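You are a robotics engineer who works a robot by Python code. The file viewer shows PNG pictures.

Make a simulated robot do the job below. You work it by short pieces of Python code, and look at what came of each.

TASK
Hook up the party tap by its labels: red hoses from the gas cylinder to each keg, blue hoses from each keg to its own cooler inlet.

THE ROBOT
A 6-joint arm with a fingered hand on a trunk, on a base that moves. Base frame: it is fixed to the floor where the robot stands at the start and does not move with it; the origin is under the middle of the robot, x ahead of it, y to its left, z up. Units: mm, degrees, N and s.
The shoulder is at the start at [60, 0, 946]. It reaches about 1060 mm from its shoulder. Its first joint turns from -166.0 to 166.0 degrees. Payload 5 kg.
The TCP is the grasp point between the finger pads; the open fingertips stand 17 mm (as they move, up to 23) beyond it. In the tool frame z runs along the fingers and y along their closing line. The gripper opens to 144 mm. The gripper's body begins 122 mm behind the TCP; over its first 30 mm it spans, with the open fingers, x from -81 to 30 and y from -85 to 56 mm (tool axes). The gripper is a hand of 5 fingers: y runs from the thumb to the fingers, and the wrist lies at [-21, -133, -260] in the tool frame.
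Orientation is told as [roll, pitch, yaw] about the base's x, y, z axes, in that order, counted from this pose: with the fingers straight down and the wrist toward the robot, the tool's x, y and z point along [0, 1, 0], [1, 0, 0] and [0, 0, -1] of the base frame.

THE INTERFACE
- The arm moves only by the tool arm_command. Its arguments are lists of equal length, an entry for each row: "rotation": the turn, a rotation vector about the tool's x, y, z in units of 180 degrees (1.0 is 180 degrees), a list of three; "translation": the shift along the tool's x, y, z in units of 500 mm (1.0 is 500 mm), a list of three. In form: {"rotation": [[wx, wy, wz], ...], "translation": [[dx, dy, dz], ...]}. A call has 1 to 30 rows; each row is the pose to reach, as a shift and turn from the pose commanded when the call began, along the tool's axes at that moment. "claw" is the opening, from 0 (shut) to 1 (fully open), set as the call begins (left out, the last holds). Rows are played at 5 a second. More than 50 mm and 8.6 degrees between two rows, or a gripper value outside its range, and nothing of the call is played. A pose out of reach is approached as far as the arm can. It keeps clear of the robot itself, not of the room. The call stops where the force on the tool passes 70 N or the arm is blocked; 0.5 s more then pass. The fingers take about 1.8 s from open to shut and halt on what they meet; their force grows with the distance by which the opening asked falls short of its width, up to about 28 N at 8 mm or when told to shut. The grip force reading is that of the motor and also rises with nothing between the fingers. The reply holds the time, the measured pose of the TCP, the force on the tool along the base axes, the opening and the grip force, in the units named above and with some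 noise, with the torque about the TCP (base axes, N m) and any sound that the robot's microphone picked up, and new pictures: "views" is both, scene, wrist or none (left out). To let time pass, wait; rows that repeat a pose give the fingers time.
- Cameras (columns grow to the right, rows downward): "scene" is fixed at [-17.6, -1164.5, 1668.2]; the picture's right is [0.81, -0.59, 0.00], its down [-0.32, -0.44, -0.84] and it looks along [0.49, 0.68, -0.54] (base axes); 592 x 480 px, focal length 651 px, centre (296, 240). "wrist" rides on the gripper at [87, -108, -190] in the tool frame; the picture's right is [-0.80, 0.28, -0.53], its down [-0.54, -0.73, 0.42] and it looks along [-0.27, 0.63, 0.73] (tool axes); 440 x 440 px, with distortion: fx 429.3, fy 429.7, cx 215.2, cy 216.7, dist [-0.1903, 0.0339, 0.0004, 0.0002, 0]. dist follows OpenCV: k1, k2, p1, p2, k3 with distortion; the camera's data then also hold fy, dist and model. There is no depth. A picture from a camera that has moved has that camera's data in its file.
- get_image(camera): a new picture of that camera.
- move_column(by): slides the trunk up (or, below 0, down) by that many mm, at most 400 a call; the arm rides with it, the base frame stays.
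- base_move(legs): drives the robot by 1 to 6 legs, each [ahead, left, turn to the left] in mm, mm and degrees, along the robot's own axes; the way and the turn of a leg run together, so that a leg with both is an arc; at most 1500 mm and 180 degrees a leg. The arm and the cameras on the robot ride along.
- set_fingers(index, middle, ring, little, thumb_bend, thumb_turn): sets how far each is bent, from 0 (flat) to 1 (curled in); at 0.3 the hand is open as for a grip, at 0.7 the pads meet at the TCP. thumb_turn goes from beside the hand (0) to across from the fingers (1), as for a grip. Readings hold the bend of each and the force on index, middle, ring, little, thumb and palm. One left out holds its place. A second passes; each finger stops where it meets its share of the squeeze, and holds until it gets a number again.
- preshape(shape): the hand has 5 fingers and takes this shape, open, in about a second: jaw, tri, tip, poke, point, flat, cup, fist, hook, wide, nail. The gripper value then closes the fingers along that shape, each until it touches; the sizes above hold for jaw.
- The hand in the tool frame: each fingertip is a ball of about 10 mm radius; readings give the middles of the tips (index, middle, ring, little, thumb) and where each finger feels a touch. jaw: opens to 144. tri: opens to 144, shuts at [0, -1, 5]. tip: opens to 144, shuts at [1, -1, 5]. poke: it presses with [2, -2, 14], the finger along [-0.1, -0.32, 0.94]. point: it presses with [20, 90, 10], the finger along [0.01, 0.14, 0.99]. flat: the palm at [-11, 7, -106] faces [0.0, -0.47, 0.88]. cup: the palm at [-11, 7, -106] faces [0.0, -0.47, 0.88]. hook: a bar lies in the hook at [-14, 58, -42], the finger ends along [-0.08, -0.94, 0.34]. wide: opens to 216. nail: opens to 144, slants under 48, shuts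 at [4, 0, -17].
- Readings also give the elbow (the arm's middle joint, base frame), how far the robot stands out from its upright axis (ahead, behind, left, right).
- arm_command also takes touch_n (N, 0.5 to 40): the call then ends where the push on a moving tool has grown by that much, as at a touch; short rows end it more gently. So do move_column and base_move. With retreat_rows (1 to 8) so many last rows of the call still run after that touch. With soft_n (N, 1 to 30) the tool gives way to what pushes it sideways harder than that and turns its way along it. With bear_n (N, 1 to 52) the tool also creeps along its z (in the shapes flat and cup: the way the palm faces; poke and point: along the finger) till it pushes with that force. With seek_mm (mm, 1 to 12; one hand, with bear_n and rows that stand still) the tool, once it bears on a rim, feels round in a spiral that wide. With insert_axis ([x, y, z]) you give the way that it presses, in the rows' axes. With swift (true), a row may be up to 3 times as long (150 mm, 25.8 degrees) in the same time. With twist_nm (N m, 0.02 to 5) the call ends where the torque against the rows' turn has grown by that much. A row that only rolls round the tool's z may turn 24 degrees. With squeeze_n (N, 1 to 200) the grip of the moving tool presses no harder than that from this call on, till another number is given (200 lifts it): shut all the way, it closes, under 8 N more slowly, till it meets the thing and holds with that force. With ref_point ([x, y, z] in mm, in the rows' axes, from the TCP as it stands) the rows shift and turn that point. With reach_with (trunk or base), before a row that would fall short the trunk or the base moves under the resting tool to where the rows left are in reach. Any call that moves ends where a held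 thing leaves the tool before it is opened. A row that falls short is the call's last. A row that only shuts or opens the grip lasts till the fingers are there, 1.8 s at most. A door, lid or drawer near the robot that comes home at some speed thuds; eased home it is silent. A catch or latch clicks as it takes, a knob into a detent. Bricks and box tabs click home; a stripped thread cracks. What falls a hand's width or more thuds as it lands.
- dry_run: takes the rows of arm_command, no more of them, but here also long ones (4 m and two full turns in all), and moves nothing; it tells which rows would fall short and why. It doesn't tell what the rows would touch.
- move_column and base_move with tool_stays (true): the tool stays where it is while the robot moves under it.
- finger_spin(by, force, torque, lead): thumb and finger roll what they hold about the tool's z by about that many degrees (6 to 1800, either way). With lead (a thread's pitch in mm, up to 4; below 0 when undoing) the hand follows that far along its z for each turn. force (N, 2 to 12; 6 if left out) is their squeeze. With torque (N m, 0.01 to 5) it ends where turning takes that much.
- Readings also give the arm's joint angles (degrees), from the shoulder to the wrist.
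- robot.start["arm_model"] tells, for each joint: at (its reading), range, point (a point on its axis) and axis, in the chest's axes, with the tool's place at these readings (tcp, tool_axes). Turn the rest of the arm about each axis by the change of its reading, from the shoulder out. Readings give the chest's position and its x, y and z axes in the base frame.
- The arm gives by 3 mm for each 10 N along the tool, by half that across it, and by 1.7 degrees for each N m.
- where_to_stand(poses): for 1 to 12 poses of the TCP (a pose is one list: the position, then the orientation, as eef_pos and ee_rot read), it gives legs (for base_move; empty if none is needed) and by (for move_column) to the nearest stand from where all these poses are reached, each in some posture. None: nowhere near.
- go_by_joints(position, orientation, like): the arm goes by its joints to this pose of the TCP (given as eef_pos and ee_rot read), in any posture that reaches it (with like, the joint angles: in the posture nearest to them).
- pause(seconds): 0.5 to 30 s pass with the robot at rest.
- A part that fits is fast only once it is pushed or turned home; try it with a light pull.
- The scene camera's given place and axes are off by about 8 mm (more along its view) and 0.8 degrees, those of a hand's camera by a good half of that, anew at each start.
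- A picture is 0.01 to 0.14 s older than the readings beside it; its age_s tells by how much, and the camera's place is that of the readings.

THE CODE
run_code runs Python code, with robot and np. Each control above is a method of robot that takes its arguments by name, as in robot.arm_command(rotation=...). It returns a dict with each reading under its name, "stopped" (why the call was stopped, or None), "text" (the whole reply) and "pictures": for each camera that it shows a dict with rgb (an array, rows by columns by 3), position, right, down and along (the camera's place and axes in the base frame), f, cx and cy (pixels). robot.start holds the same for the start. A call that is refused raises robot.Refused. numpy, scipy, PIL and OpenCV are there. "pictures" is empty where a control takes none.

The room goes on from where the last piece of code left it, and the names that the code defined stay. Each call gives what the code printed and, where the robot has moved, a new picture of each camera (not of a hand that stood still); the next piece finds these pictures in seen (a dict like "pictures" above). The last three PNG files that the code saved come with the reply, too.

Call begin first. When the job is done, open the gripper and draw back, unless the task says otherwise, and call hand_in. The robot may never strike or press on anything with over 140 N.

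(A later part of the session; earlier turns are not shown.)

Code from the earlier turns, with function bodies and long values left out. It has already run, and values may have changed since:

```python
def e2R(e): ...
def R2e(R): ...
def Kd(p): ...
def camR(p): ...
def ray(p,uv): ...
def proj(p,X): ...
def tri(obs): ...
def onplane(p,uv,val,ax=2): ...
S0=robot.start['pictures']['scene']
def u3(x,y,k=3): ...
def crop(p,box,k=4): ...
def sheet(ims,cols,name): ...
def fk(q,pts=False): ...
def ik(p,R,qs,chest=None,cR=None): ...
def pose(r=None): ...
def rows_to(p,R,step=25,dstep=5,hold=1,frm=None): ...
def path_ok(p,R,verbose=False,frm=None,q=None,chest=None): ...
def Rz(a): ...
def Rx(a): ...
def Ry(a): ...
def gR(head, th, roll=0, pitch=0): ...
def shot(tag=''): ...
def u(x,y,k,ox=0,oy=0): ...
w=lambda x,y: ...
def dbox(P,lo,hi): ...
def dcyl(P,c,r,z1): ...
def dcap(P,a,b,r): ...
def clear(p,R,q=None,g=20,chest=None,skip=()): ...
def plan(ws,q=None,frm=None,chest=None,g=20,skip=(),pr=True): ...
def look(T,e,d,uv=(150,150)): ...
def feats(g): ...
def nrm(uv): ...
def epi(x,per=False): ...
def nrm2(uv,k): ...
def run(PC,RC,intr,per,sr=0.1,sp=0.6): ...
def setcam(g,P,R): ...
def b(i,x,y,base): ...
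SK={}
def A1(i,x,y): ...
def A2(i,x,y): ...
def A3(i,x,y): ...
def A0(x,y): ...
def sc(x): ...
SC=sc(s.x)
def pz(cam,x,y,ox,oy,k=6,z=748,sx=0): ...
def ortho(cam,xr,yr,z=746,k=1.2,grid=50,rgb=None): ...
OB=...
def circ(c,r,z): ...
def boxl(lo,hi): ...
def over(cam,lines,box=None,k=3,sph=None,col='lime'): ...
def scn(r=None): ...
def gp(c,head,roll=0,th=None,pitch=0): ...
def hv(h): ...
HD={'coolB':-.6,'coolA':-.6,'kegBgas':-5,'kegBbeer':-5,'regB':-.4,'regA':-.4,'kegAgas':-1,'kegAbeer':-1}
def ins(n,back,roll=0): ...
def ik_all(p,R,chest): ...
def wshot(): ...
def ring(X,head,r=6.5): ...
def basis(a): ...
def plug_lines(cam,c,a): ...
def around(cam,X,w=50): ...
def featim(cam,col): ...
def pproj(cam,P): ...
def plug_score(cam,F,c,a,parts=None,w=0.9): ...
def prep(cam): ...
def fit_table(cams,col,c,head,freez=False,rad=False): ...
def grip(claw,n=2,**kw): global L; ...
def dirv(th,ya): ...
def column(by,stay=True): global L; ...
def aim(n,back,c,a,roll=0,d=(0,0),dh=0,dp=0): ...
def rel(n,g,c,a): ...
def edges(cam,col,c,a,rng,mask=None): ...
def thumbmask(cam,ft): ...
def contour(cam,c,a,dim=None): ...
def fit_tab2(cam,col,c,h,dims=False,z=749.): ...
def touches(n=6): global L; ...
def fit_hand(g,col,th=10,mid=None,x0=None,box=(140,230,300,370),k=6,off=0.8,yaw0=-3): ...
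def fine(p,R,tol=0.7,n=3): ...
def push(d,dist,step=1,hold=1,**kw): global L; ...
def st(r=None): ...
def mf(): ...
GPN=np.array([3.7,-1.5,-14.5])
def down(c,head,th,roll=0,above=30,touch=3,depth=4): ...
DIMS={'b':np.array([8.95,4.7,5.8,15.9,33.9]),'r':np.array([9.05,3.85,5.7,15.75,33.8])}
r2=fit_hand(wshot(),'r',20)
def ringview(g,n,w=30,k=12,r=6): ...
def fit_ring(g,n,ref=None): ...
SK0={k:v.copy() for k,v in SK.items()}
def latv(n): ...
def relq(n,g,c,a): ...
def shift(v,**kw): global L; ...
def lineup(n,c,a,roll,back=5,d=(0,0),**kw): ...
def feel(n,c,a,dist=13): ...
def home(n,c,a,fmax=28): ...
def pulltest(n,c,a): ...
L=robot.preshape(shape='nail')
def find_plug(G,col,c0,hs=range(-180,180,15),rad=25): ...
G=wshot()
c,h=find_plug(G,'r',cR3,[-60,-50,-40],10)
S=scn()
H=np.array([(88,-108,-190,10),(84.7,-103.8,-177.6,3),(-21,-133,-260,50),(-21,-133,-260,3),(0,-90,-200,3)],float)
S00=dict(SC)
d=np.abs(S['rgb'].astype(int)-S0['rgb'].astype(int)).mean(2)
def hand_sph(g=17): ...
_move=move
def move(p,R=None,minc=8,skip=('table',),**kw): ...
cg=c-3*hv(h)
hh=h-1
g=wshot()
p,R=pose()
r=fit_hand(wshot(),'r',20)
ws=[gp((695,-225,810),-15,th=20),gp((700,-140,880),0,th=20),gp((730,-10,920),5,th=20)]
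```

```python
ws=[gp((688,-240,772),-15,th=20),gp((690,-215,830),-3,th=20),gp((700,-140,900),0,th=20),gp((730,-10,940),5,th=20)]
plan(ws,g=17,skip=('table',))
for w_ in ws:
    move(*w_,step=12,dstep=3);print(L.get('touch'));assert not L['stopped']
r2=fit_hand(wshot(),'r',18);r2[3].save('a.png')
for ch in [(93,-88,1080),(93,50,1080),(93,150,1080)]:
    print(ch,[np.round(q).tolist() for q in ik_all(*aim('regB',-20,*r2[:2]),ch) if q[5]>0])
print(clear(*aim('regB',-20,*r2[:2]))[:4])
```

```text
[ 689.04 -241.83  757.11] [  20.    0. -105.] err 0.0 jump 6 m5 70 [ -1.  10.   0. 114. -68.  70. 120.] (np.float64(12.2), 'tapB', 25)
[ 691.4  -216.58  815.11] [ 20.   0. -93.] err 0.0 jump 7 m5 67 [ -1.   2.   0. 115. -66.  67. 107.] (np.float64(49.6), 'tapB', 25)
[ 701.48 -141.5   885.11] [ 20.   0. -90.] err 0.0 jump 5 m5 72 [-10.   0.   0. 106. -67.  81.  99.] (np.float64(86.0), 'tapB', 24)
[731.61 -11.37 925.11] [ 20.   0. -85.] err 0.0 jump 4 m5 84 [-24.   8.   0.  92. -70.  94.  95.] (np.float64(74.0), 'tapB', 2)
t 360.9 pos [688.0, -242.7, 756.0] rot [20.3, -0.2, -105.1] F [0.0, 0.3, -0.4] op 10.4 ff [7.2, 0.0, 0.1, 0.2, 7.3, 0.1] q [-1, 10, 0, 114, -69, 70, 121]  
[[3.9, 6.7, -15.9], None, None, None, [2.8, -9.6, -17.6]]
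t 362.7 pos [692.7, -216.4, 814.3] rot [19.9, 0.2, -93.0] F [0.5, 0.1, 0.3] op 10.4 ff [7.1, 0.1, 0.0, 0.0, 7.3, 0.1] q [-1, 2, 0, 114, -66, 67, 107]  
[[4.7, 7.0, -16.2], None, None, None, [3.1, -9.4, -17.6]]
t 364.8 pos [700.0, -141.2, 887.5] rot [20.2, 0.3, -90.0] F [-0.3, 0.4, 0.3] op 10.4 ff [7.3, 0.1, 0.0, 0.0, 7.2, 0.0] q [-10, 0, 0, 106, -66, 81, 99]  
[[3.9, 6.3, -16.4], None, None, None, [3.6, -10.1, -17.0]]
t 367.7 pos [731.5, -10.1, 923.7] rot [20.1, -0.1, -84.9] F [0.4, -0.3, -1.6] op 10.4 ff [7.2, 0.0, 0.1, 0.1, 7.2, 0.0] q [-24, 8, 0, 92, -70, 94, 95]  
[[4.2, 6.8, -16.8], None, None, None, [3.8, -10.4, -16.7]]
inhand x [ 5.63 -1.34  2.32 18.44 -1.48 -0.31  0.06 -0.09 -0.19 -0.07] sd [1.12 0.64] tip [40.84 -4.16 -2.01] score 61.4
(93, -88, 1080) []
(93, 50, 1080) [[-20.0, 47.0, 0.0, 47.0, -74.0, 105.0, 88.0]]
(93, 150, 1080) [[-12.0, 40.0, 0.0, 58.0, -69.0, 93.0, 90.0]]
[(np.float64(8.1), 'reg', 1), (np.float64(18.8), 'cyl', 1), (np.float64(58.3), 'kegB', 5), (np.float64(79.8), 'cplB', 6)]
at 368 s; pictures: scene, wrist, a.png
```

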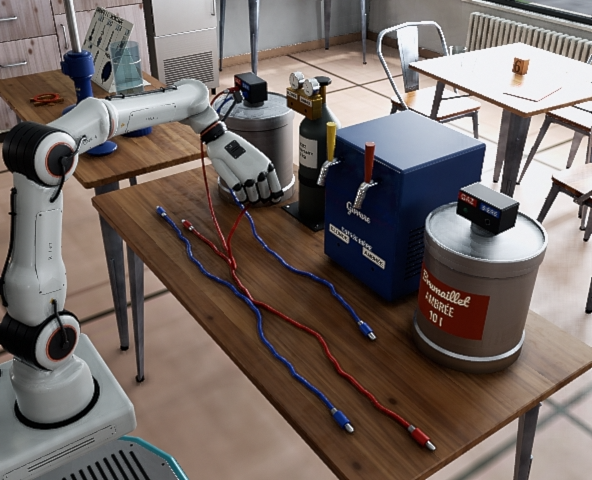

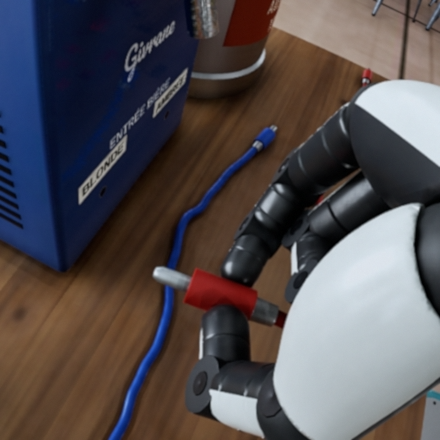

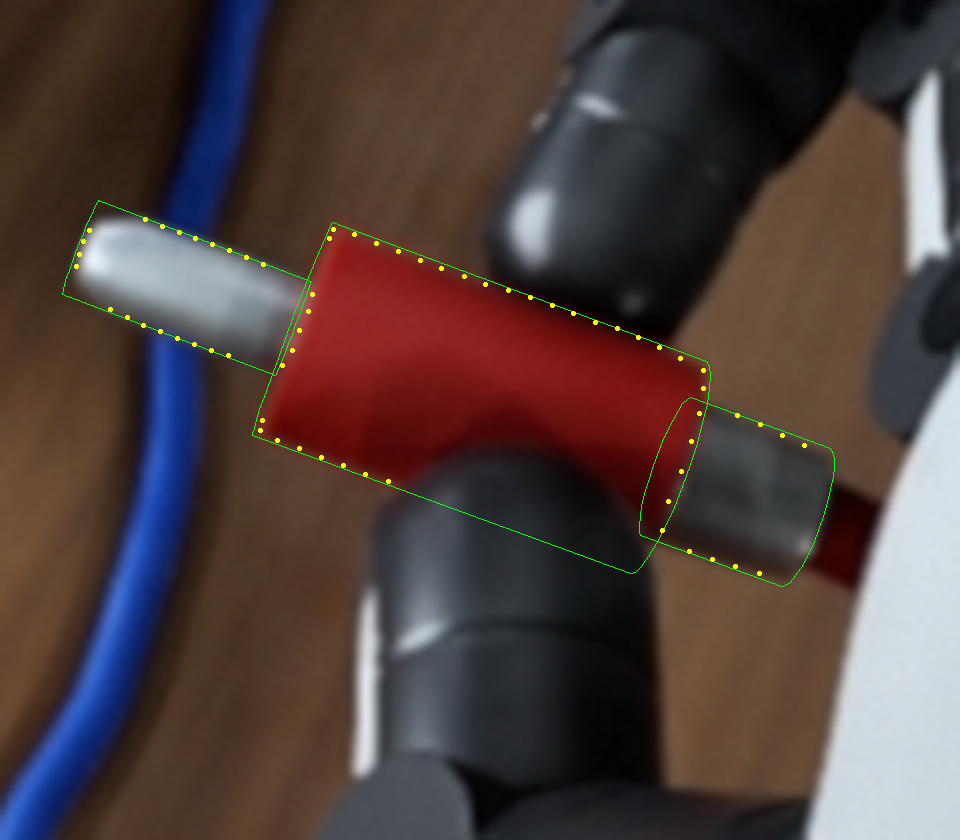

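```python
def base(legs,stay=False):
    global L
    L=robot.base_move(legs=legs,tool_stays=stay) if stay else robot.base_move(legs=legs);st();print('  base',L['robot x, y, heading'])
column(150,False)
base([[0,225,0]],True)
column(85)
grip(0,3,squeeze_n=200)
ims=[];RS=[];XS=[]
for back,roll,dp in((110,0,-12),(75,0,-5),(50,0,0)):
    move(*aim('regB',back,*r2[:2],roll=roll,dp=dp),step=12,dstep=3)
    g=wshot();r2=fit_hand(g,'r',15);rel('regB',g,*r2[:2]);RS.append(r2)
    print(proj(g,SK['regB']))
    if proj(g,SK['regB'])[0]>5: X,im=fit_ring(g,'regB');ims.append(im);XS.append(X)
sheet(ims,3,'a.png');r2[3].save('b.png')
```

```text
t 370.1 pos [733.1, -12.2, 1073.4] rot [20.1, -0.2, -84.9] F [-0.8, 0.2, 0.1] op 10.5 ff [7.4, 0.0, 0.0, 0.0, 7.4, 0.1] q [-24, 8, 0, 92, -70, 94, 95]  
  chest [93.7, -87.0, 998.4]
t 375.2 pos [733.0, -10.2, 1074.9] rot [20.1, -0.1, -84.9] F [0.0, -1.0, -1.0] op 10.0 ff [7.6, 0.0, 0.0, 0.1, 7.6, 0.1] q [3, 2, 0, 100, -60, 71, 84]  
  base [93.7, 137.9, -0.3]
t 377.2 pos [733.4, -10.3, 1072.3] rot [20.0, -0.1, -84.8] F [0.3, 0.3, -0.4] op 10.1 ff [8.1, 0.0, 0.0, 0.0, 8.1, 0.1] q [3, 4, 0, 108, -62, 60, 97]  
  chest [93.3, 138.0, 1084.5]
t 377.9 pos [732.9, -10.2, 1072.9] rot [20.0, -0.1, -84.9] F [0.1, -0.4, 0.3] op 10.1 ff [11.4, 0.0, 0.0, 0.1, 11.5, 0.0] q [3, 4, 0, 108, -62, 60, 97]  ['mean force: [-0.17, -0.22, -0.65]']
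  grip 12.3 tips [5.4, 13.7, -16.1] [4.1, -17.9, -18.2] touch [[5.3, 7.2, -16.6], None, None, None, [3.7, -9.7, -16.6]] T [-0.02, -0.01, 0.0]
t 381.5 pos [781.4, 157.1, 1054.1] rot [30.6, 0.6, -91.8] F [0.1, -1.1, -1.5] op 9.6 ff [11.6, 0.0, 0.0, 0.0, 11.4, 0.0] q [-18, 14, 0, 103, -73, 73, 126]  
inhand x [ 5.71 -1.78  2.17 15.76 -0.97 -0.24  0.03 -0.28 -0.17 -0.01] sd [1.09 0.62] tip [41.57 -3.95 -3.78] score 61.0
 tip depth -109.2 left -0.2 up 2.7 | axis left -0.6 up 14.8 deg
[-32.56 219.13]
t 383.0 pos [811.9, 156.7, 1057.0] rot [20.9, -0.2, -91.5] F [0.1, -0.2, -0.9] op 9.4 ff [12.2, 0.0, 0.1, 0.0, 12.3, 0.1] q [-16, 22, 0, 88, -69, 83, 107]  
inhand x [ 5.42 -1.51  3.18 14.47 -3.28 -0.23 -0.1  -0.28 -0.16 -0.11] sd [1.12 0.63] tip [41.62 -5.27 -4.19] score 60.0
 tip depth -75.5 left 1.9 up -0.3 | axis left 2.2 up 6.4 deg
[ 11.8 212.9]
 ring offset left/up [1.74 0.  ] score -3.0
t 384.2 pos [835.3, 156.6, 1061.3] rot [14.3, -0.1, -93.3] F [-0.3, 0.4, -0.5] op 9.5 ff [15.4, 0.0, 0.0, 0.1, 15.2, 0.0] q [-15, 31, 0, 72, -69, 95, 93]  
inhand x [ 5.48 -1.36  2.25 15.   -2.01 -0.25 -0.08 -0.22 -0.1  -0.07] sd [1.15 0.65] tip [41.38 -4.19 -3.91] score 60.2
 tip depth -50.0 left -0.0 up -0.8 | axis left -0.9 up -0.7 deg
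[ 55.42 227.96]
 ring offset left/up [ 1.74 -0.  ] score -0.97
at 384 s; pictures: scene, wrist, a.png, b.png
```

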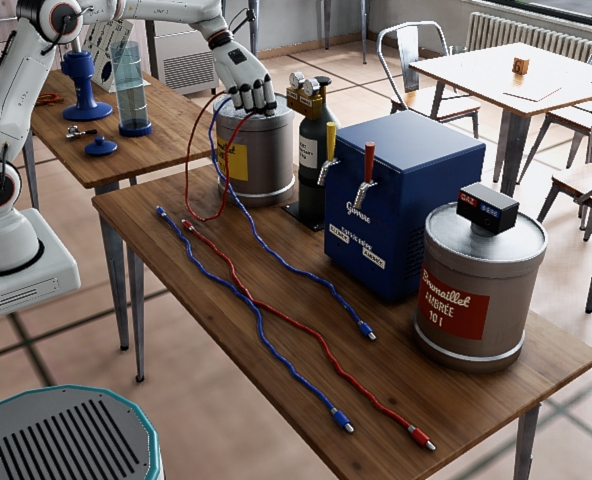

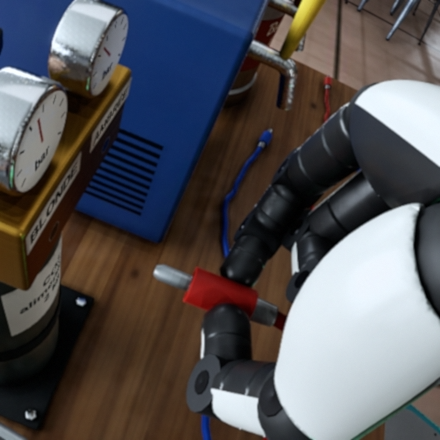

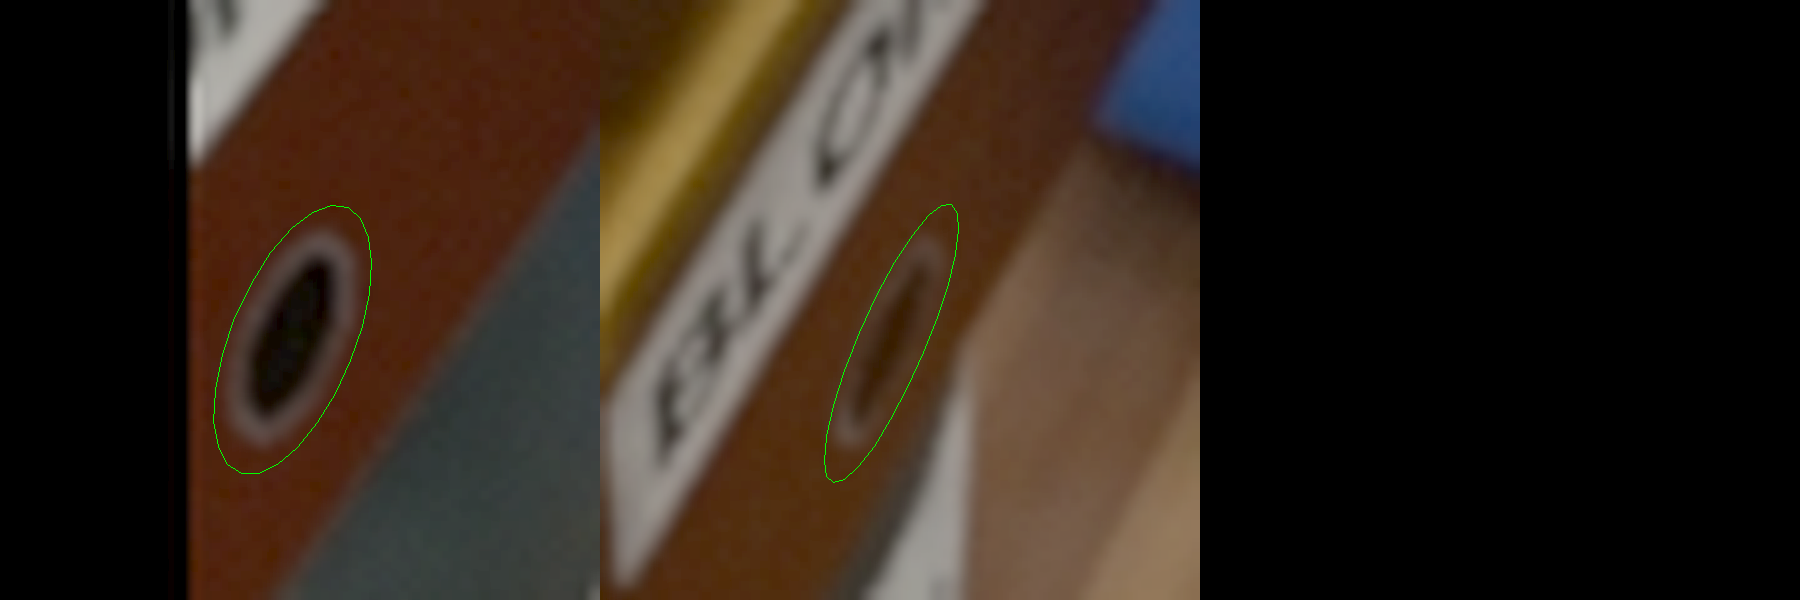

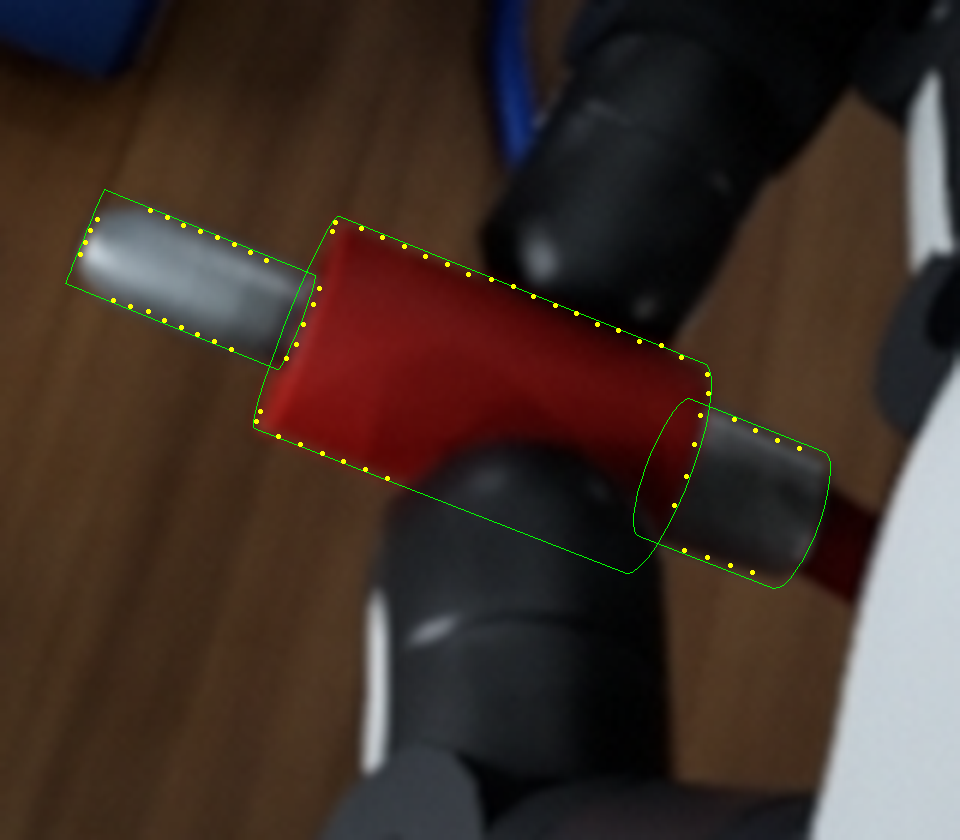

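```python
SK['regB']=SK0['regB']+latv('regB')*1.5+[0,0,-.3]
a=dirv(15,-2);c=np.array([41.5,-4.4,-3.9])-34*a
g=lineup('regB',c,a,0)
r=fit_hand(g,'r',15)
g2,e=feel('regB',c,a)
sheet([over(g,[ring(SK['regB'],0)],(110,220,290,360),5),over(g2,[ring(SK['regB'],0)],(110,220,290,360),5)],2,'a.png')
```

```text
tip depth -3.6 left 0.3 up 0.4 | axis left -0.4 up -0.2 deg
inhand x [ 4.79 -0.83  3.2  14.18 -2.23 -0.29  0.04 -0.19 -0.21 -0.21] sd [1.19 0.68] tip [41.35 -3.84 -3.5 ] score 56.4
t 391.6 pos [891.8, 157.6, 1061.4] rot [14.9, 0.0, -92.8] F [-1.9, 0.0, 0.6] op 9.5 ff [16.2, 0.0, 0.0, 0.0, 16.2, 0.0] q [-14, 41, 0, 56, -70, 99, 86] STOP: stopped in row 16: the force on the tool changed by as much as was ask 
 tip depth 6.2 left -0.2 up 0.2 | axis left -0.4 up -0.1 deg
   [[4.2, 6.8, -15.8], None, None, None, [4.0, -9.9, -17.6]]
at 392 s; pictures: scene, wrist, a.png
```

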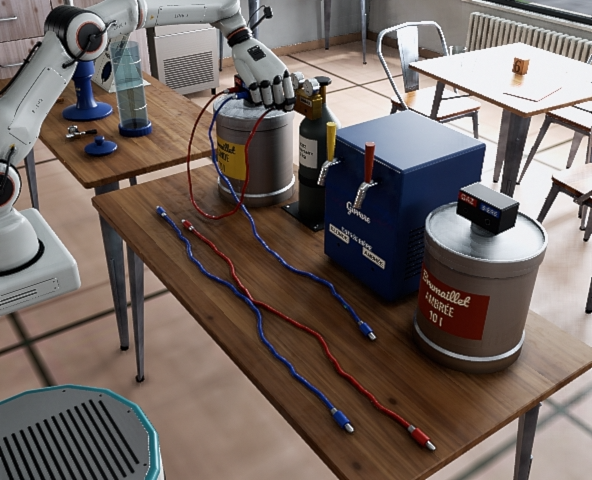

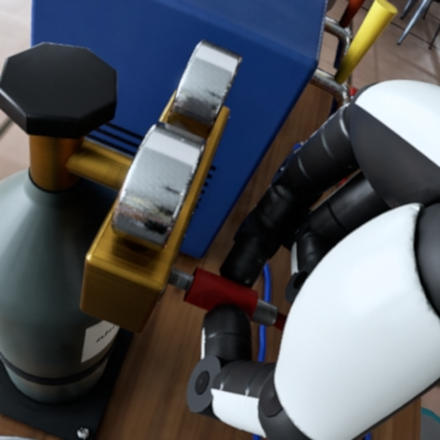

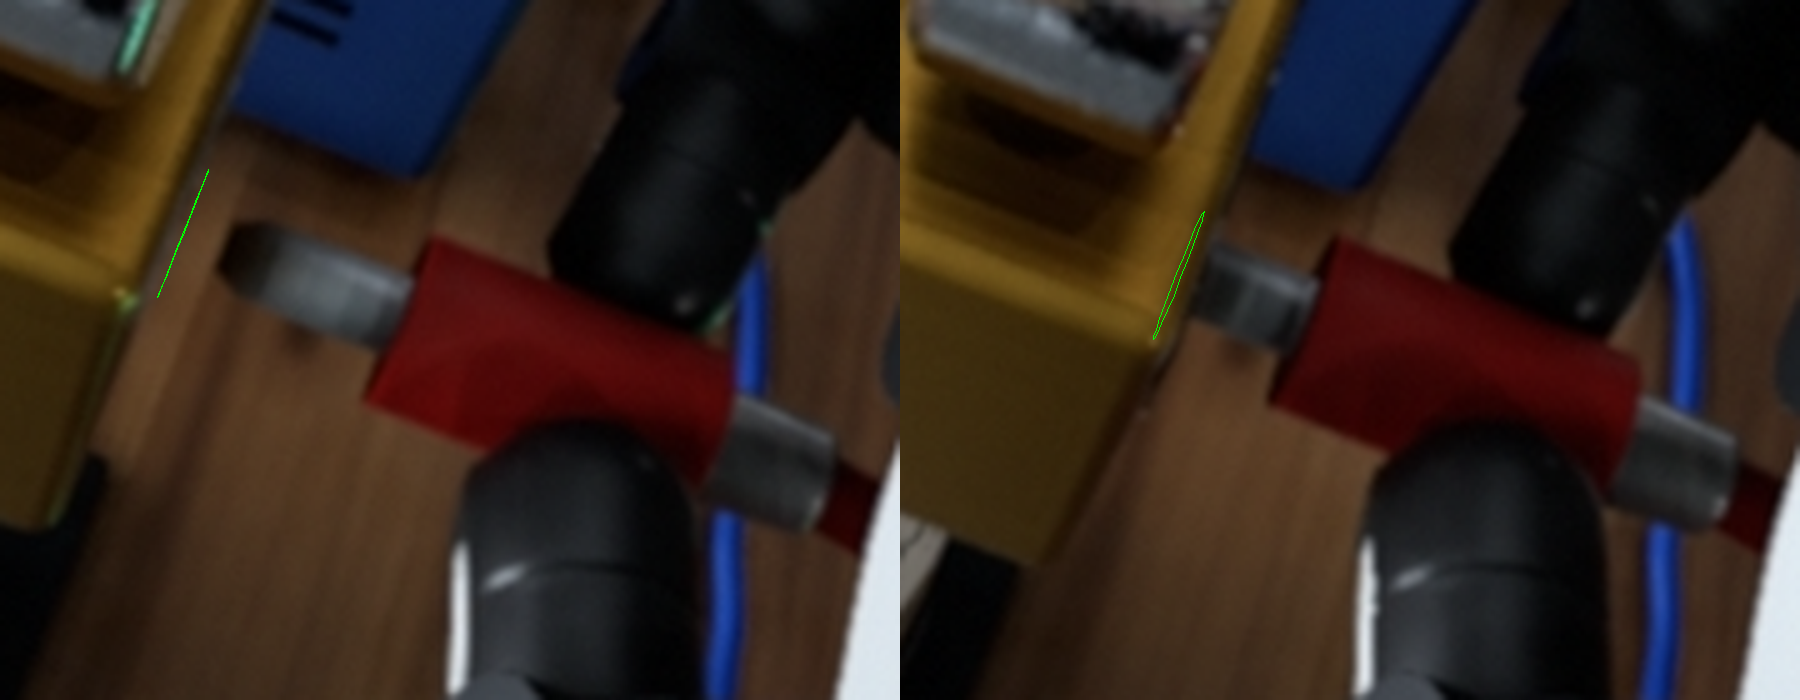

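```python
n='regB'
ok=home(n,c,a);print('snap',ok)
if ok:
    print(pulltest(n,c,a))
    grip(0.2,4)
    p,R=pose();move(p+[-14,0,32],R,step=8,touch_n=8,minc=0)
    p,R=pose();move(p+[-85,0,10],Ry(-12)@R,step=15)
    g=wshot();cc=SK[n]-16*hv(HD[n])
    over(g,plug_lines(g,cc,hv(HD[n])),around(g,cc,75),6).save('a.png')
```

```text
t 392.9 pos [892.4, 158.8, 1061.2] rot [14.8, 0.2, -93.0] F [-4.4, -0.4, -0.1] op 9.4 ff [24.7, 0.0, 0.0, 0.0, 24.5, 0.0] q [-14, 42, 0, 56, -70, 99, 86]  ['mean force: [-4.5, -0.13, -0.02]']
   rel [7.35 0.38 0.29]
t 394.4 pos [894.9, 157.6, 1059.9] rot [14.9, 0.1, -92.8] F [-3.6, 0.6, 0.3] op 9.5 ff [25.0, 0.1, 0.0, 0.1, 24.9, 0.1] q [-13, 42, 0, 55, -70, 100, 86]  ['mean force: [-3.79, -0.28, -0.05]']
   rel [ 9.78  0.42 -0.71]
t 395.8 pos [897.7, 158.3, 1061.3] rot [14.9, 0.1, -92.8] F [-3.4, -0.1, 0.4] op 9.5 ff [25.0, 0.0, 0.0, 0.0, 24.9, 0.0] q [-13, 43, 0, 54, -70, 100, 85]  ['mean force: [-3.82, -0.1, 0.01]']
   rel [12.2   0.87  0.1 ]
t 397.1 pos [899.6, 157.8, 1061.7] rot [15.0, 0.1, -93.0] F [-5.0, -0.3, 0.4] op 9.3 ff [25.2, 0.1, 0.0, 0.1, 24.7, 0.1] q [-13, 43, 0, 54, -70, 100, 85]  ['mean force: [-4.94, -0.36, 0.23]']
   rel [13.94 -0.35  0.19]
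t 398.6 pos [900.2, 158.1, 1060.2] rot [15.1, 0.1, -93.1] F [-10.1, -1.2, 0.0] op 9.7 ff [25.8, 0.0, 0.0, 0.0, 24.5, 0.0] q [-13, 43, 0, 53, -70, 100, 85]  ['mean force: [-10.41, -1.67, 0.33]']
   rel [13.79 -0.29 -1.07]
t 399.9 pos [901.5, 157.3, 1060.7] rot [15.0, 0.2, -93.0] F [-16.6, -0.8, 0.4] op 9.6 ff [25.6, 0.0, 0.1, 0.1, 24.9, 0.0] q [-13, 44, 0, 52, -71, 100, 85]  ['mean force: [-15.99, -0.81, 0.44]']
   rel [15.84 -0.22 -0.08]
t 401.4 pos [904.5, 158.1, 1060.5] rot [15.0, 0.1, -92.9] F [-12.0, -0.8, 1.4] op 9.5 ff [26.5, 0.0, 0.0, 0.0, 26.5, 0.1] q [-13, 44, 0, 52, -71, 101, 84]  ['mean force: [-12.34, -0.35, 1.81]']
   rel [18.41 -0.13 -0.06]
t 402.8 pos [906.2, 158.2, 1061.9] rot [15.0, 0.2, -93.0] F [-11.9, -1.6, 2.2] op 9.4 ff [26.6, 0.0, 0.0, 0.1, 25.9, 0.0] q [-13, 45, 0, 50, -71, 101, 84]  ['mean force: [-12.84, -0.63, 1.42]', 'heard: snap']
   rel [19.98 -0.24  0.45]
t 404.1 pos [907.7, 157.4, 1061.4] rot [15.1, 0.2, -93.0] F [-17.5, -0.6, 2.5] op 9.4 ff [26.3, 0.1, 0.0, 0.0, 26.7, 0.1] q [-13, 45, 0, 50, -71, 101, 84]  ['mean force: [-17.0, -0.8, 1.9]']
   rel [21.27 -0.82  0.33]
snap True
t 405.6 pos [907.4, 157.4, 1061.4] rot [15.0, 0.2, -93.0] F [-12.5, -0.3, 2.0] op 9.4 ff [26.6, 0.0, 0.0, 0.0, 26.5, 0.0] q [-13, 45, 0, 50, -71, 101, 84]  ['mean force: [-12.19, -0.56, 2.35]']
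t 407.1 pos [906.5, 158.2, 1061.5] rot [14.9, 0.1, -92.9] F [-3.9, 0.1, -0.1] op 8.9 ff [26.4, 0.1, 0.0, 0.0, 25.8, 0.0] q [-13, 45, 0, 51, -71, 101, 84]  ['mean force: [-4.45, -0.44, -0.14]']
t 408.2 pos [906.4, 158.2, 1061.3] rot [14.9, 0.1, -92.9] F [-2.3, -0.5, 0.7] op 9.0 ff [26.5, 0.0, 0.0, 0.0, 26.1, 0.1] q [-13, 45, 0, 51, -71, 101, 84]  ['mean force: [-2.93, -0.49, 1.19]']
t 409.3 pos [906.2, 157.9, 1061.4] rot [14.8, 0.0, -93.0] F [4.8, 0.2, 1.0] op 8.5 ff [25.4, 0.1, 0.0, 0.0, 25.2, 0.0] q [-13, 45, 0, 51, -71, 101, 84]  ['mean force: [0.04, -0.29, 0.22]']
t 410.4 pos [904.3, 157.8, 1061.4] rot [14.7, -0.1, -92.7] F [8.1, 1.3, 1.4] op 9.2 ff [27.4, 0.1, 0.0, 0.1, 29.2, 0.0] q [-13, 44, 0, 52, -71, 101, 84]  ['mean force: [9.33, 1.46, 0.88]']
 tip depth 18.8 left 0.7 up 0.1 | axis left -0.3 up -0.3 deg
t 411.5 pos [904.5, 158.0, 1061.5] rot [14.7, 0.0, -92.7] F [4.3, 0.2, 1.1] op 9.3 ff [27.7, 0.1, 0.1, 0.1, 28.5, 0.0] q [-13, 44, 0, 51, -71, 101, 84]  ['mean force: [4.85, 0.77, 0.21]']
(np.float64(9.31957999444631), array([18.84,  0.69,  0.08]))
t 413.7 pos [904.6, 158.0, 1061.8] rot [14.8, 0.0, -92.8] F [-0.2, 0.8, -0.6] op 29.8 ff [0.0, 0.0, 0.1, 0.1, 0.0, 0.1] q [-13, 44, 0, 51, -71, 101, 84]  ['mean force: [1.08, 0.01, 0.44]']
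  grip 0.0 tips [2.1, 25.3, -16.1] [2.6, -26.2, -17.2] touch None T [-0.05, 0.0, 0.01]
t 415.7 pos [889.2, 155.5, 1091.9] rot [14.8, 0.0, -92.8] F [0.8, -0.6, 0.1] op 29.8 ff [0.0, 0.1, 0.0, 0.0, 0.0, 0.0] q [-14, 41, 0, 53, -72, 103, 82]  
t 417.4 pos [803.9, 157.7, 1103.5] rot [27.0, 0.5, -92.4] F [0.0, 0.5, -0.1] op 29.8 ff [0.1, 0.1, 0.0, 0.0, 0.1, 0.1] q [-17, 17, 0, 91, -70, 82, 111]
at 417 s; pictures: scene, wrist, a.png
```

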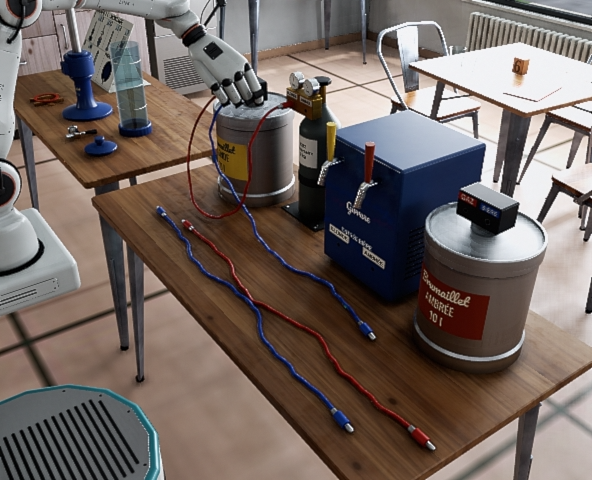

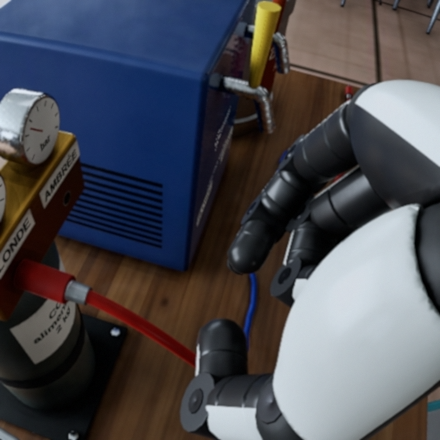

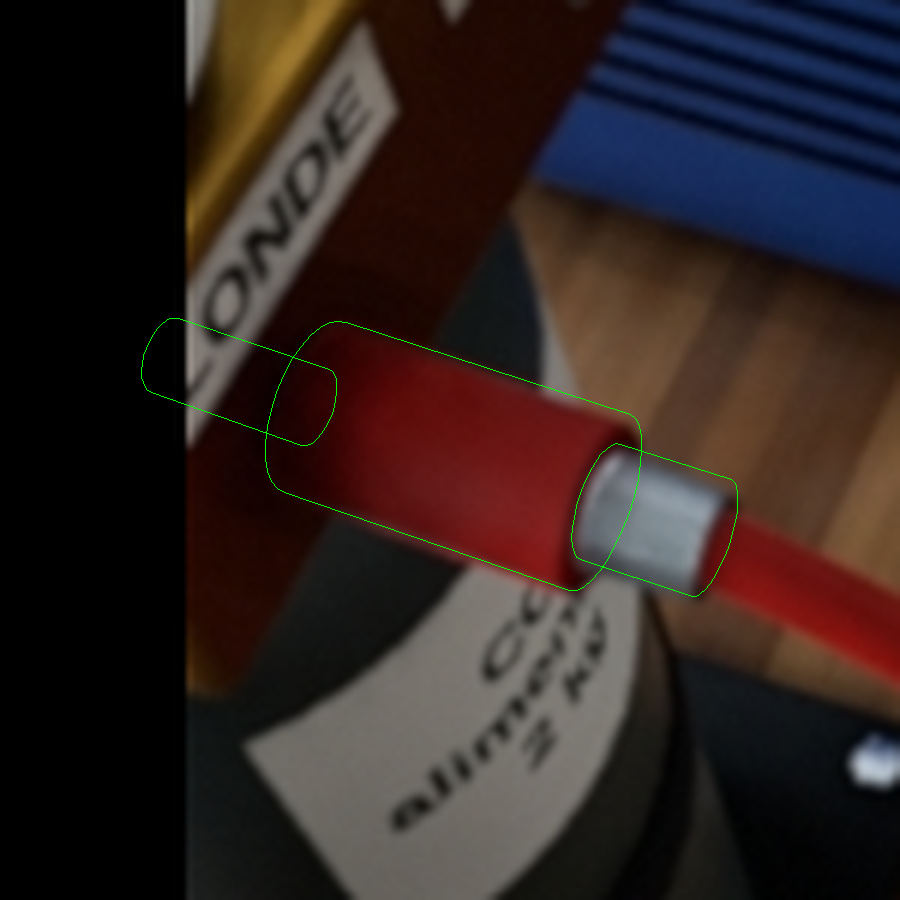

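```python
OB['plugRB']=lambda P:np.minimum(dcap(P,SK['regB'],SK['regB']-[32,0,0],9),dcap(P,SK['regB']-[32,0,0],(835,162,1055),6))
OB['hangB']=lambda P:np.minimum(np.minimum(dcap(P,(795,385,1030),(740,330,800),20),dcap(P,(795,330,1030),(770,220,760),15)),dcap(P,(825,162,1040),(770,190,800),20))
GP=GPN
for w_ in [gp((660,130,1140),30,th=15),gp((600,120,1120),85,th=5)]: move(*w_,step=30,dstep=6)
base([[0,-230,0]])
column(-240,False)
move(*gp((690,-385,840),80,th=-10))
G=wshot();DIM=DIMS['b'];PARTS=[(16,34,4.6),(-16,16,9),(-28,-16,5.9)]
c,h=find_plug(G,'b',(748,-365),[-120,-110,-100,-90],20)
over(G,plug_lines(G,c,hv(h)),k=2.5).save('a.png')
hh=h+180
ws=[gp(c+[0,0,30],hh,0,-12),gp(c,hh,0,-12),gp((700,-320,775),110,0,-12),gp((690,-255,785),150,0,-12),gp((750,-225,765),185,0,-12),gp((765,-222,750),190,0,-12)]
plan(ws,g=25,skip=('table',));
```

```text
t 419.3 pos [662.4, 128.2, 1123.6] rot [15.0, 0.1, -60.3] F [0.0, 0.4, -0.2] op 29.8 ff [0.0, 0.1, 0.0, 0.1, 0.0, 0.1] q [-10, -12, 0, 117, -55, 63, 75]  
t 422.4 pos [600.1, 118.4, 1107.4] rot [5.0, 0.0, -5.0] F [-0.3, 0.5, 0.1] op 29.8 ff [0.0, 0.0, 0.0, 0.0, 0.0, 0.0] q [10, -21, 0, 126, -1, 46, -21]  
t 424.4 pos [600.2, -117.9, 1105.8] rot [5.1, 0.1, -4.8] F [-0.2, -0.3, -0.2] op 29.8 ff [0.1, 0.0, 0.0, 0.0, 0.0, 0.1] q [10, -21, 0, 126, -1, 46, -21]  
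  base [92.0, -98.1, -0.0]
t 427.9 pos [599.4, -116.5, 866.5] rot [5.1, 0.0, -4.8] F [-0.5, -0.3, 0.3] op 29.8 ff [0.0, 0.0, 0.0, 0.0, 0.0, 0.0] q [10, -21, 0, 126, -1, 46, -21]  
  chest [93.1, -98.0, 846.8]
t 431.0 pos [691.3, -392.5, 827.1] rot [-10.1, 0.2, -9.9] F [-0.2, -0.4, 0.3] op 29.8 ff [0.0, 0.1, 0.0, 0.1, 0.0, 0.0] q [31, 7, 0, 103, 0, 38, -40]  
plug [  77.   758.6 -360.2 -100.4]
[ 758.84 -367.03  765.59] [-12.   0. -10.] err 0.0 jump 6 m5 29 [ 24.  17.   0. 100. -10.  29. -22.] (np.float64(19.1), 'kegA', 15)
[ 758.84 -367.03  735.59] [-12.   0. -10.] err 0.0 jump 4 m5 24 [ 24.  19.   0. 102. -10.  24. -21.] (np.float64(19.1), 'kegA', 15)
[ 703.68 -325.72  761.59] [-12.   0.  20.] err 0.0 jump 18 m5 25 [ 30.  10.   0. 109.  30.  39. -93.] (np.float64(30.3), 'kegA', 15)
[ 696.5  -257.02  771.59] [-12.   0.  60.] err 0.0 jump 9 m5 45 [  30.   15.    0.  101.   24.   71. -135.] (np.float64(88.2), 'tapA', 18)
[ 756.48 -222.93  751.59] [-12.   0.  95.] err 0.0 jump 6 m5 76 [  24.   36.    0.   74.    7.  100. -163.] (np.float64(42.7), 'tapA', 22)
[ 771.27 -219.37  736.59] [-12.   0. 100.] err 0.0 jump 6 m5 104 [  23.   41.    0.   68.    4.  104. -167.] (np.float64(27.7), 'kegA', 32)
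at 431 s; pictures: scene, wrist, a.png
```

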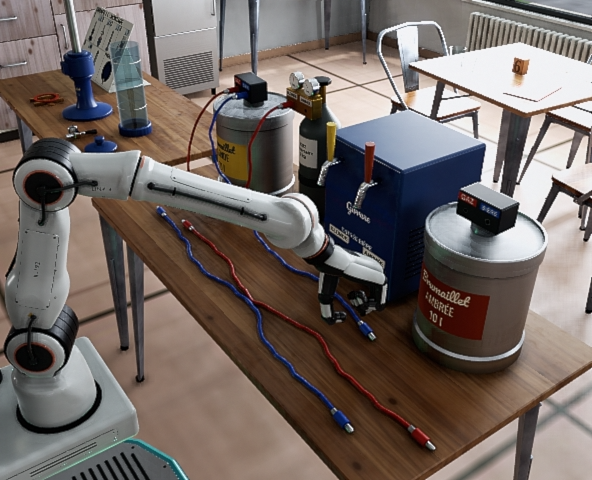

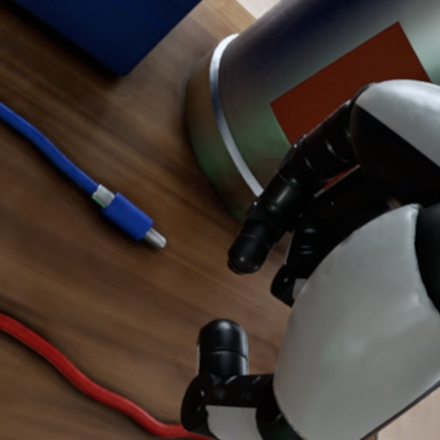

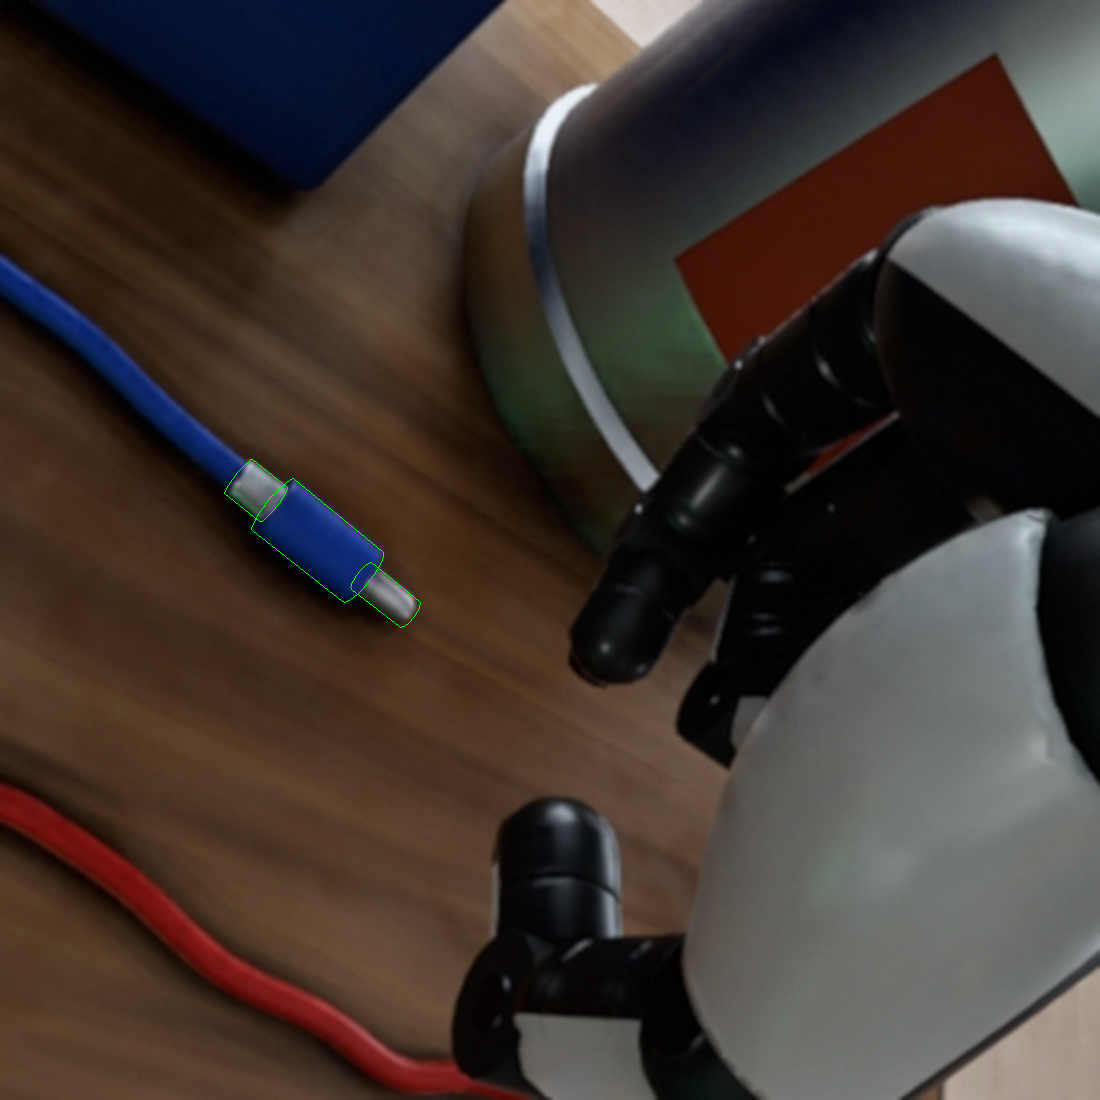

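```python
down(c,hh,-12,depth=5)
push([0,0,-1],0.8,step=.5,hold=3);print(L.get('touch'))
grip(0,6,squeeze_n=6)
grip(0,4,squeeze_n=18)
p,R=pose();move(p+[-3,1,10],R,step=5)
ims=[]
for w_ in ws[2:5]:
    move(*w_,step=10,dstep=4);print(L.get('touch'));assert not L['stopped']
    ims.append(crop(wshot(),(0,0,440,440),1.5))
sheet(ims,3,'a.png')
```

```text
t 437.0 pos [758.8, -366.0, 735.1] rot [-11.7, 0.0, -10.4] F [-0.7, 1.5, 2.3] op 29.4 ff [1.8, 0.0, 0.1, 0.0, 0.0, 0.1] q [24, 19, 0, 102, -9, 24, -21] STOP: stopped in row 8: the force on the tool changed by as much as was aske 
 tips z [750.4, 751.4] touch [[7.3, 19.2, -4.9], None, None, None, None] [array([ 779.2, -361.5,  738.4])]
t 438.3 pos [760.3, -366.3, 736.2] rot [-11.7, 0.0, -10.4] F [-0.1, 0.5, 3.3] op 29.5 ff [2.0, 0.0, 0.0, 0.1, 0.0, 0.0] q [24, 19, 0, 102, -9, 24, -21]  ['mean force: [-0.07, 0.65, 2.12]']
[[8.1, 18.7, -6.0], None, None, None, None]
t 440.5 pos [760.5, -366.5, 736.3] rot [-11.7, 0.0, -10.4] F [0.8, -0.4, 1.9] op 11.6 ff [7.0, 0.1, 0.0, 0.0, 5.1, 0.0] q [24, 19, 0, 102, -9, 24, -21]  ['mean force: [0.26, -0.15, 1.81]']
  grip 5.6 tips [4.7, 14.8, -15.6] [3.2, -19.5, -17.6] touch [[6.4, 7.7, -13.1], None, None, None, [3.7, -9.7, -16.6]] T [0.05, -0.05, -0.02]
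t 441.8 pos [760.4, -366.2, 736.4] rot [-11.7, 0.1, -10.4] F [1.0, -0.4, 1.0] op 10.4 ff [12.4, 0.1, 0.0, 0.0, 10.8, 0.0] q [24, 19, 0, 102, -9, 24, -21]  ['mean force: [-0.06, -0.14, 1.6]']
  grip 9.2 tips [4.7, 13.7, -15.7] [2.8, -19.0, -17.9] touch [[5.2, 7.7, -14.5], None, None, None, [3.9, -10.2, -16.1]] T [-0.01, -0.01, -0.01]
t 442.7 pos [755.5, -365.0, 744.9] rot [-11.7, 0.0, -10.3] F [0.1, 0.3, -0.3] op 10.3 ff [7.5, 0.1, 0.0, 0.0, 7.5, 0.1] q [24, 18, 0, 102, -9, 26, -22]  
t 445.0 pos [704.0, -325.5, 761.7] rot [-12.4, 0.0, 19.6] F [-0.7, 0.3, 0.3] op 10.0 ff [9.3, 0.1, 0.1, 0.1, 9.3, 0.1] q [30, 10, 0, 109, 29, 39, -92]  
[[3.9, 6.8, -15.3], None, None, None, [3.9, -10.0, -16.8]]
t 447.8 pos [696.6, -257.7, 772.0] rot [-12.0, 0.2, 60.1] F [0.4, 0.2, 0.3] op 9.9 ff [8.7, 0.1, 0.0, 0.1, 8.3, 0.1] q [30, 15, 0, 101, 24, 71, -135]  
[[5.1, 6.7, -15.3], None, None, None, [4.0, -10.2, -15.2]]
t 450.2 pos [757.1, -221.6, 751.8] rot [-11.9, -0.3, 94.9] F [0.0, 0.0, 0.0] op 10.2 ff [10.8, 0.0, 0.0, 0.0, 10.2, 0.0] q [24, 35, 0, 74, 7, 100, -163]  
[[4.4, 7.2, -15.2], None, None, None, [4.2, -9.5, -14.3]]
at 450 s; pictures: scene, wrist, a.png
```

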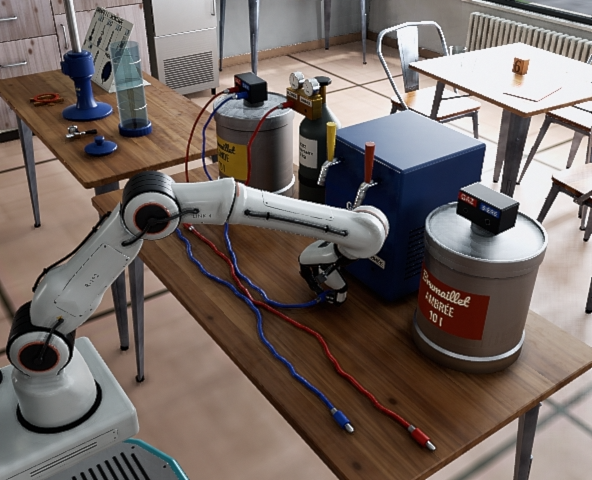

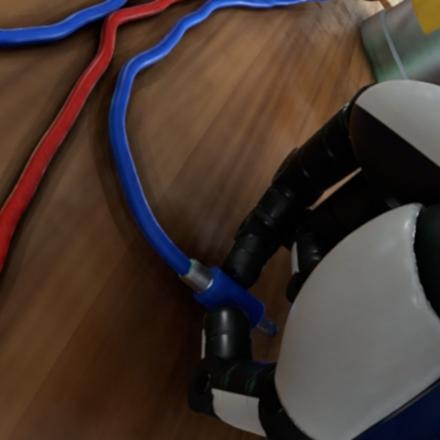

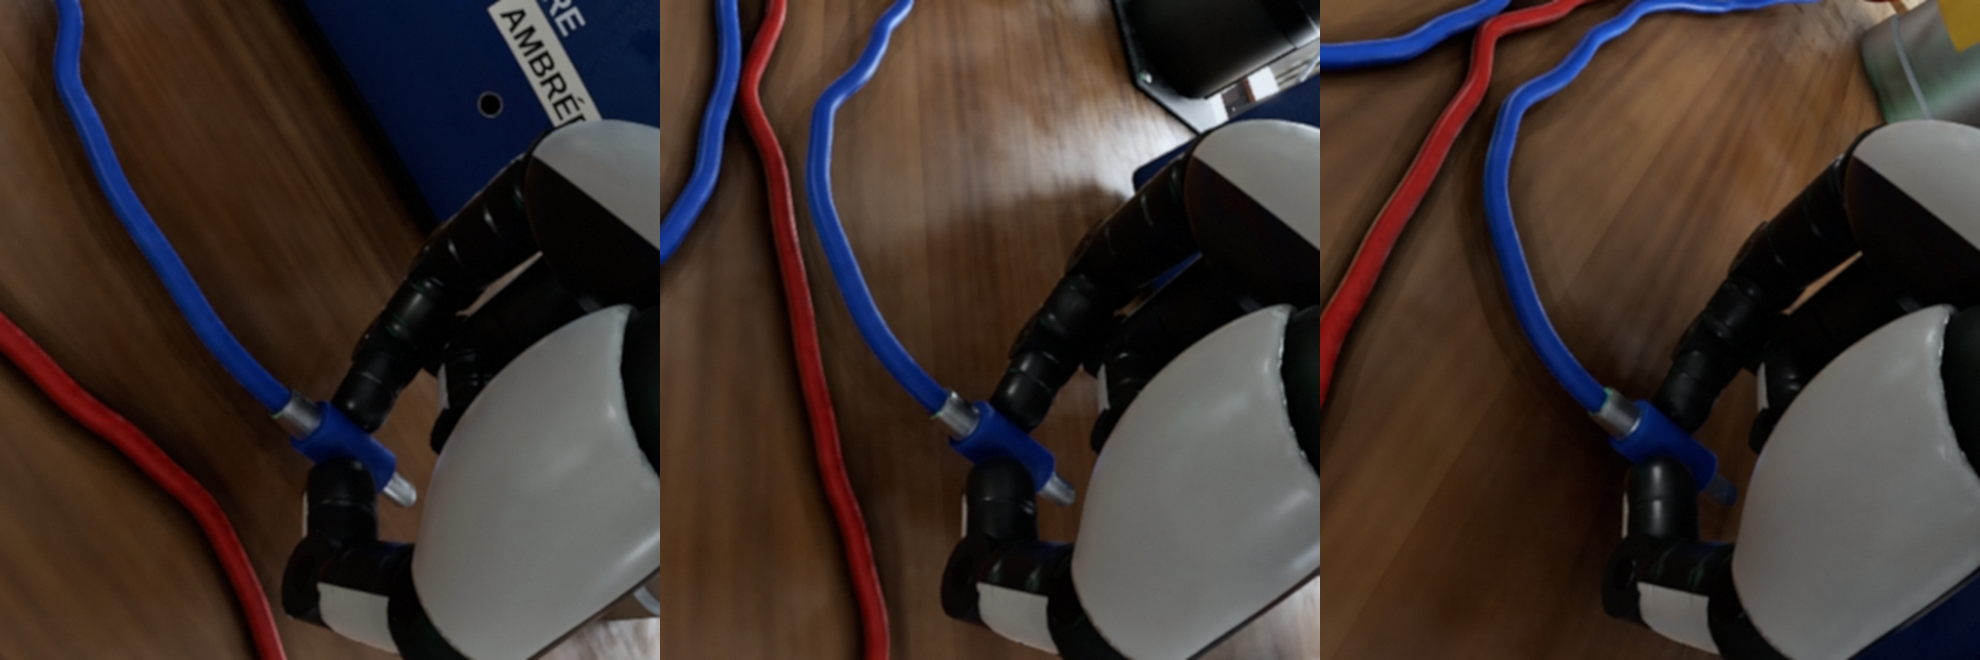

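```python
move(*gp((755,-195,757),186,0,-12),step=8)
move(*gp((755,-195,747),186,0,-12),step=1.5,touch_n=3)
grip(0.22,3)
p,R=pose();move(p+[-3,0,35],R,step=8,touch_n=6)
ws=[gp((670,-200,830),150,th=-5),gp((650,-200,840),70,th=15),gp((690,-200,810),-10,th=22)]
plan(ws,g=26,skip=('table',))
for w_ in ws: move(*w_,dstep=7,quiet=True)
G=wshot();c,h=find_plug(G,'b',(752,-200),range(-60,20,10),20)
over(G,plug_lines(G,c,hv(h)),k=2.5).save('a.png')
for th in (20,25): print(clear(*gp(c-3*hv(h),h-2,0,th),g=25,q=ik(*gp(c-3*hv(h),h-2,0,th),L['joint angles'])[0])[:4])
```

```text
t 451.6 pos [762.0, -194.2, 742.1] rot [-12.1, 0.1, 96.0] F [0.4, 0.0, -0.1] op 10.5 ff [7.8, 0.1, 0.0, 0.0, 7.9, 0.0] q [21, 35, 0, 76, 9, 97, -161]  
t 453.6 pos [761.2, -192.2, 737.5] rot [-12.1, 0.2, 96.3] F [-0.4, 0.0, -0.1] op 10.0 ff [9.9, 0.0, 0.0, 0.1, 9.9, 0.0] q [21, 35, 0, 77, 9, 96, -161] STOP: stopped in row 7: the force on the tool changed by as much as was aske 
t 455.5 pos [761.1, -192.1, 737.5] rot [-12.1, 0.2, 96.0] F [-0.1, -0.1, 0.6] op 33.5 ff [0.8, 0.0, 0.1, 0.1, 0.2, 0.0] q [21, 35, 0, 77, 9, 96, -161]  ['mean force: [0.31, -0.08, 0.81]']
  grip 0.1 tips [3.0, 26.9, -16.3] [2.3, -29.0, -17.4] touch [[7.5, 20.9, -4.3], None, None, None, None] T [0.05, -0.01, 0.03]
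t 457.5 pos [758.2, -193.1, 772.7] rot [-12.1, 0.3, 96.0] F [-0.3, 0.5, 0.0] op 31.5 ff [0.0, 0.0, 0.1, 0.0, 0.0, 0.0] q [22, 33, 0, 75, 7, 100, -161]  
[ 675.04 -201.18  815.88] [-5.  0. 60.] err 0.0 jump 6 m5 79 [  26.   11.    0.  100.   18.   79. -126.] (np.float64(32.0), 'tapA', 22)
[ 651.47 -200.34  825.04] [ 15.   0. -20.] err 0.0 jump 13 m5 36 [ 22. -10.   0. 124.  17.  36. -25.] (np.float64(73.5), 'tapA', 18)
[ 691.71 -201.82  795.17] [  22.   -0. -100.] err 0.0 jump 21 m5 28 [ -6.   5.   0. 114. -69.  73. 117.] (np.float64(64.5), 'tapB', 24)
plug [  41.   759.2 -223.6  -56.8]
[(np.float64(-24.6), 'cooler', 25), (np.float64(-3.8), 'tapB', 32), (np.float64(-0.9), 'table', 5), (np.float64(81.4), 'tapA', 25)]
[(np.float64(-15.0), 'cooler', 25), (np.float64(-1.0), 'table', 5), (np.float64(14.4), 'tapB', 32), (np.float64(88.2), 'tapA', 25)]
at 467 s; pictures: scene, wrist, a.png
```

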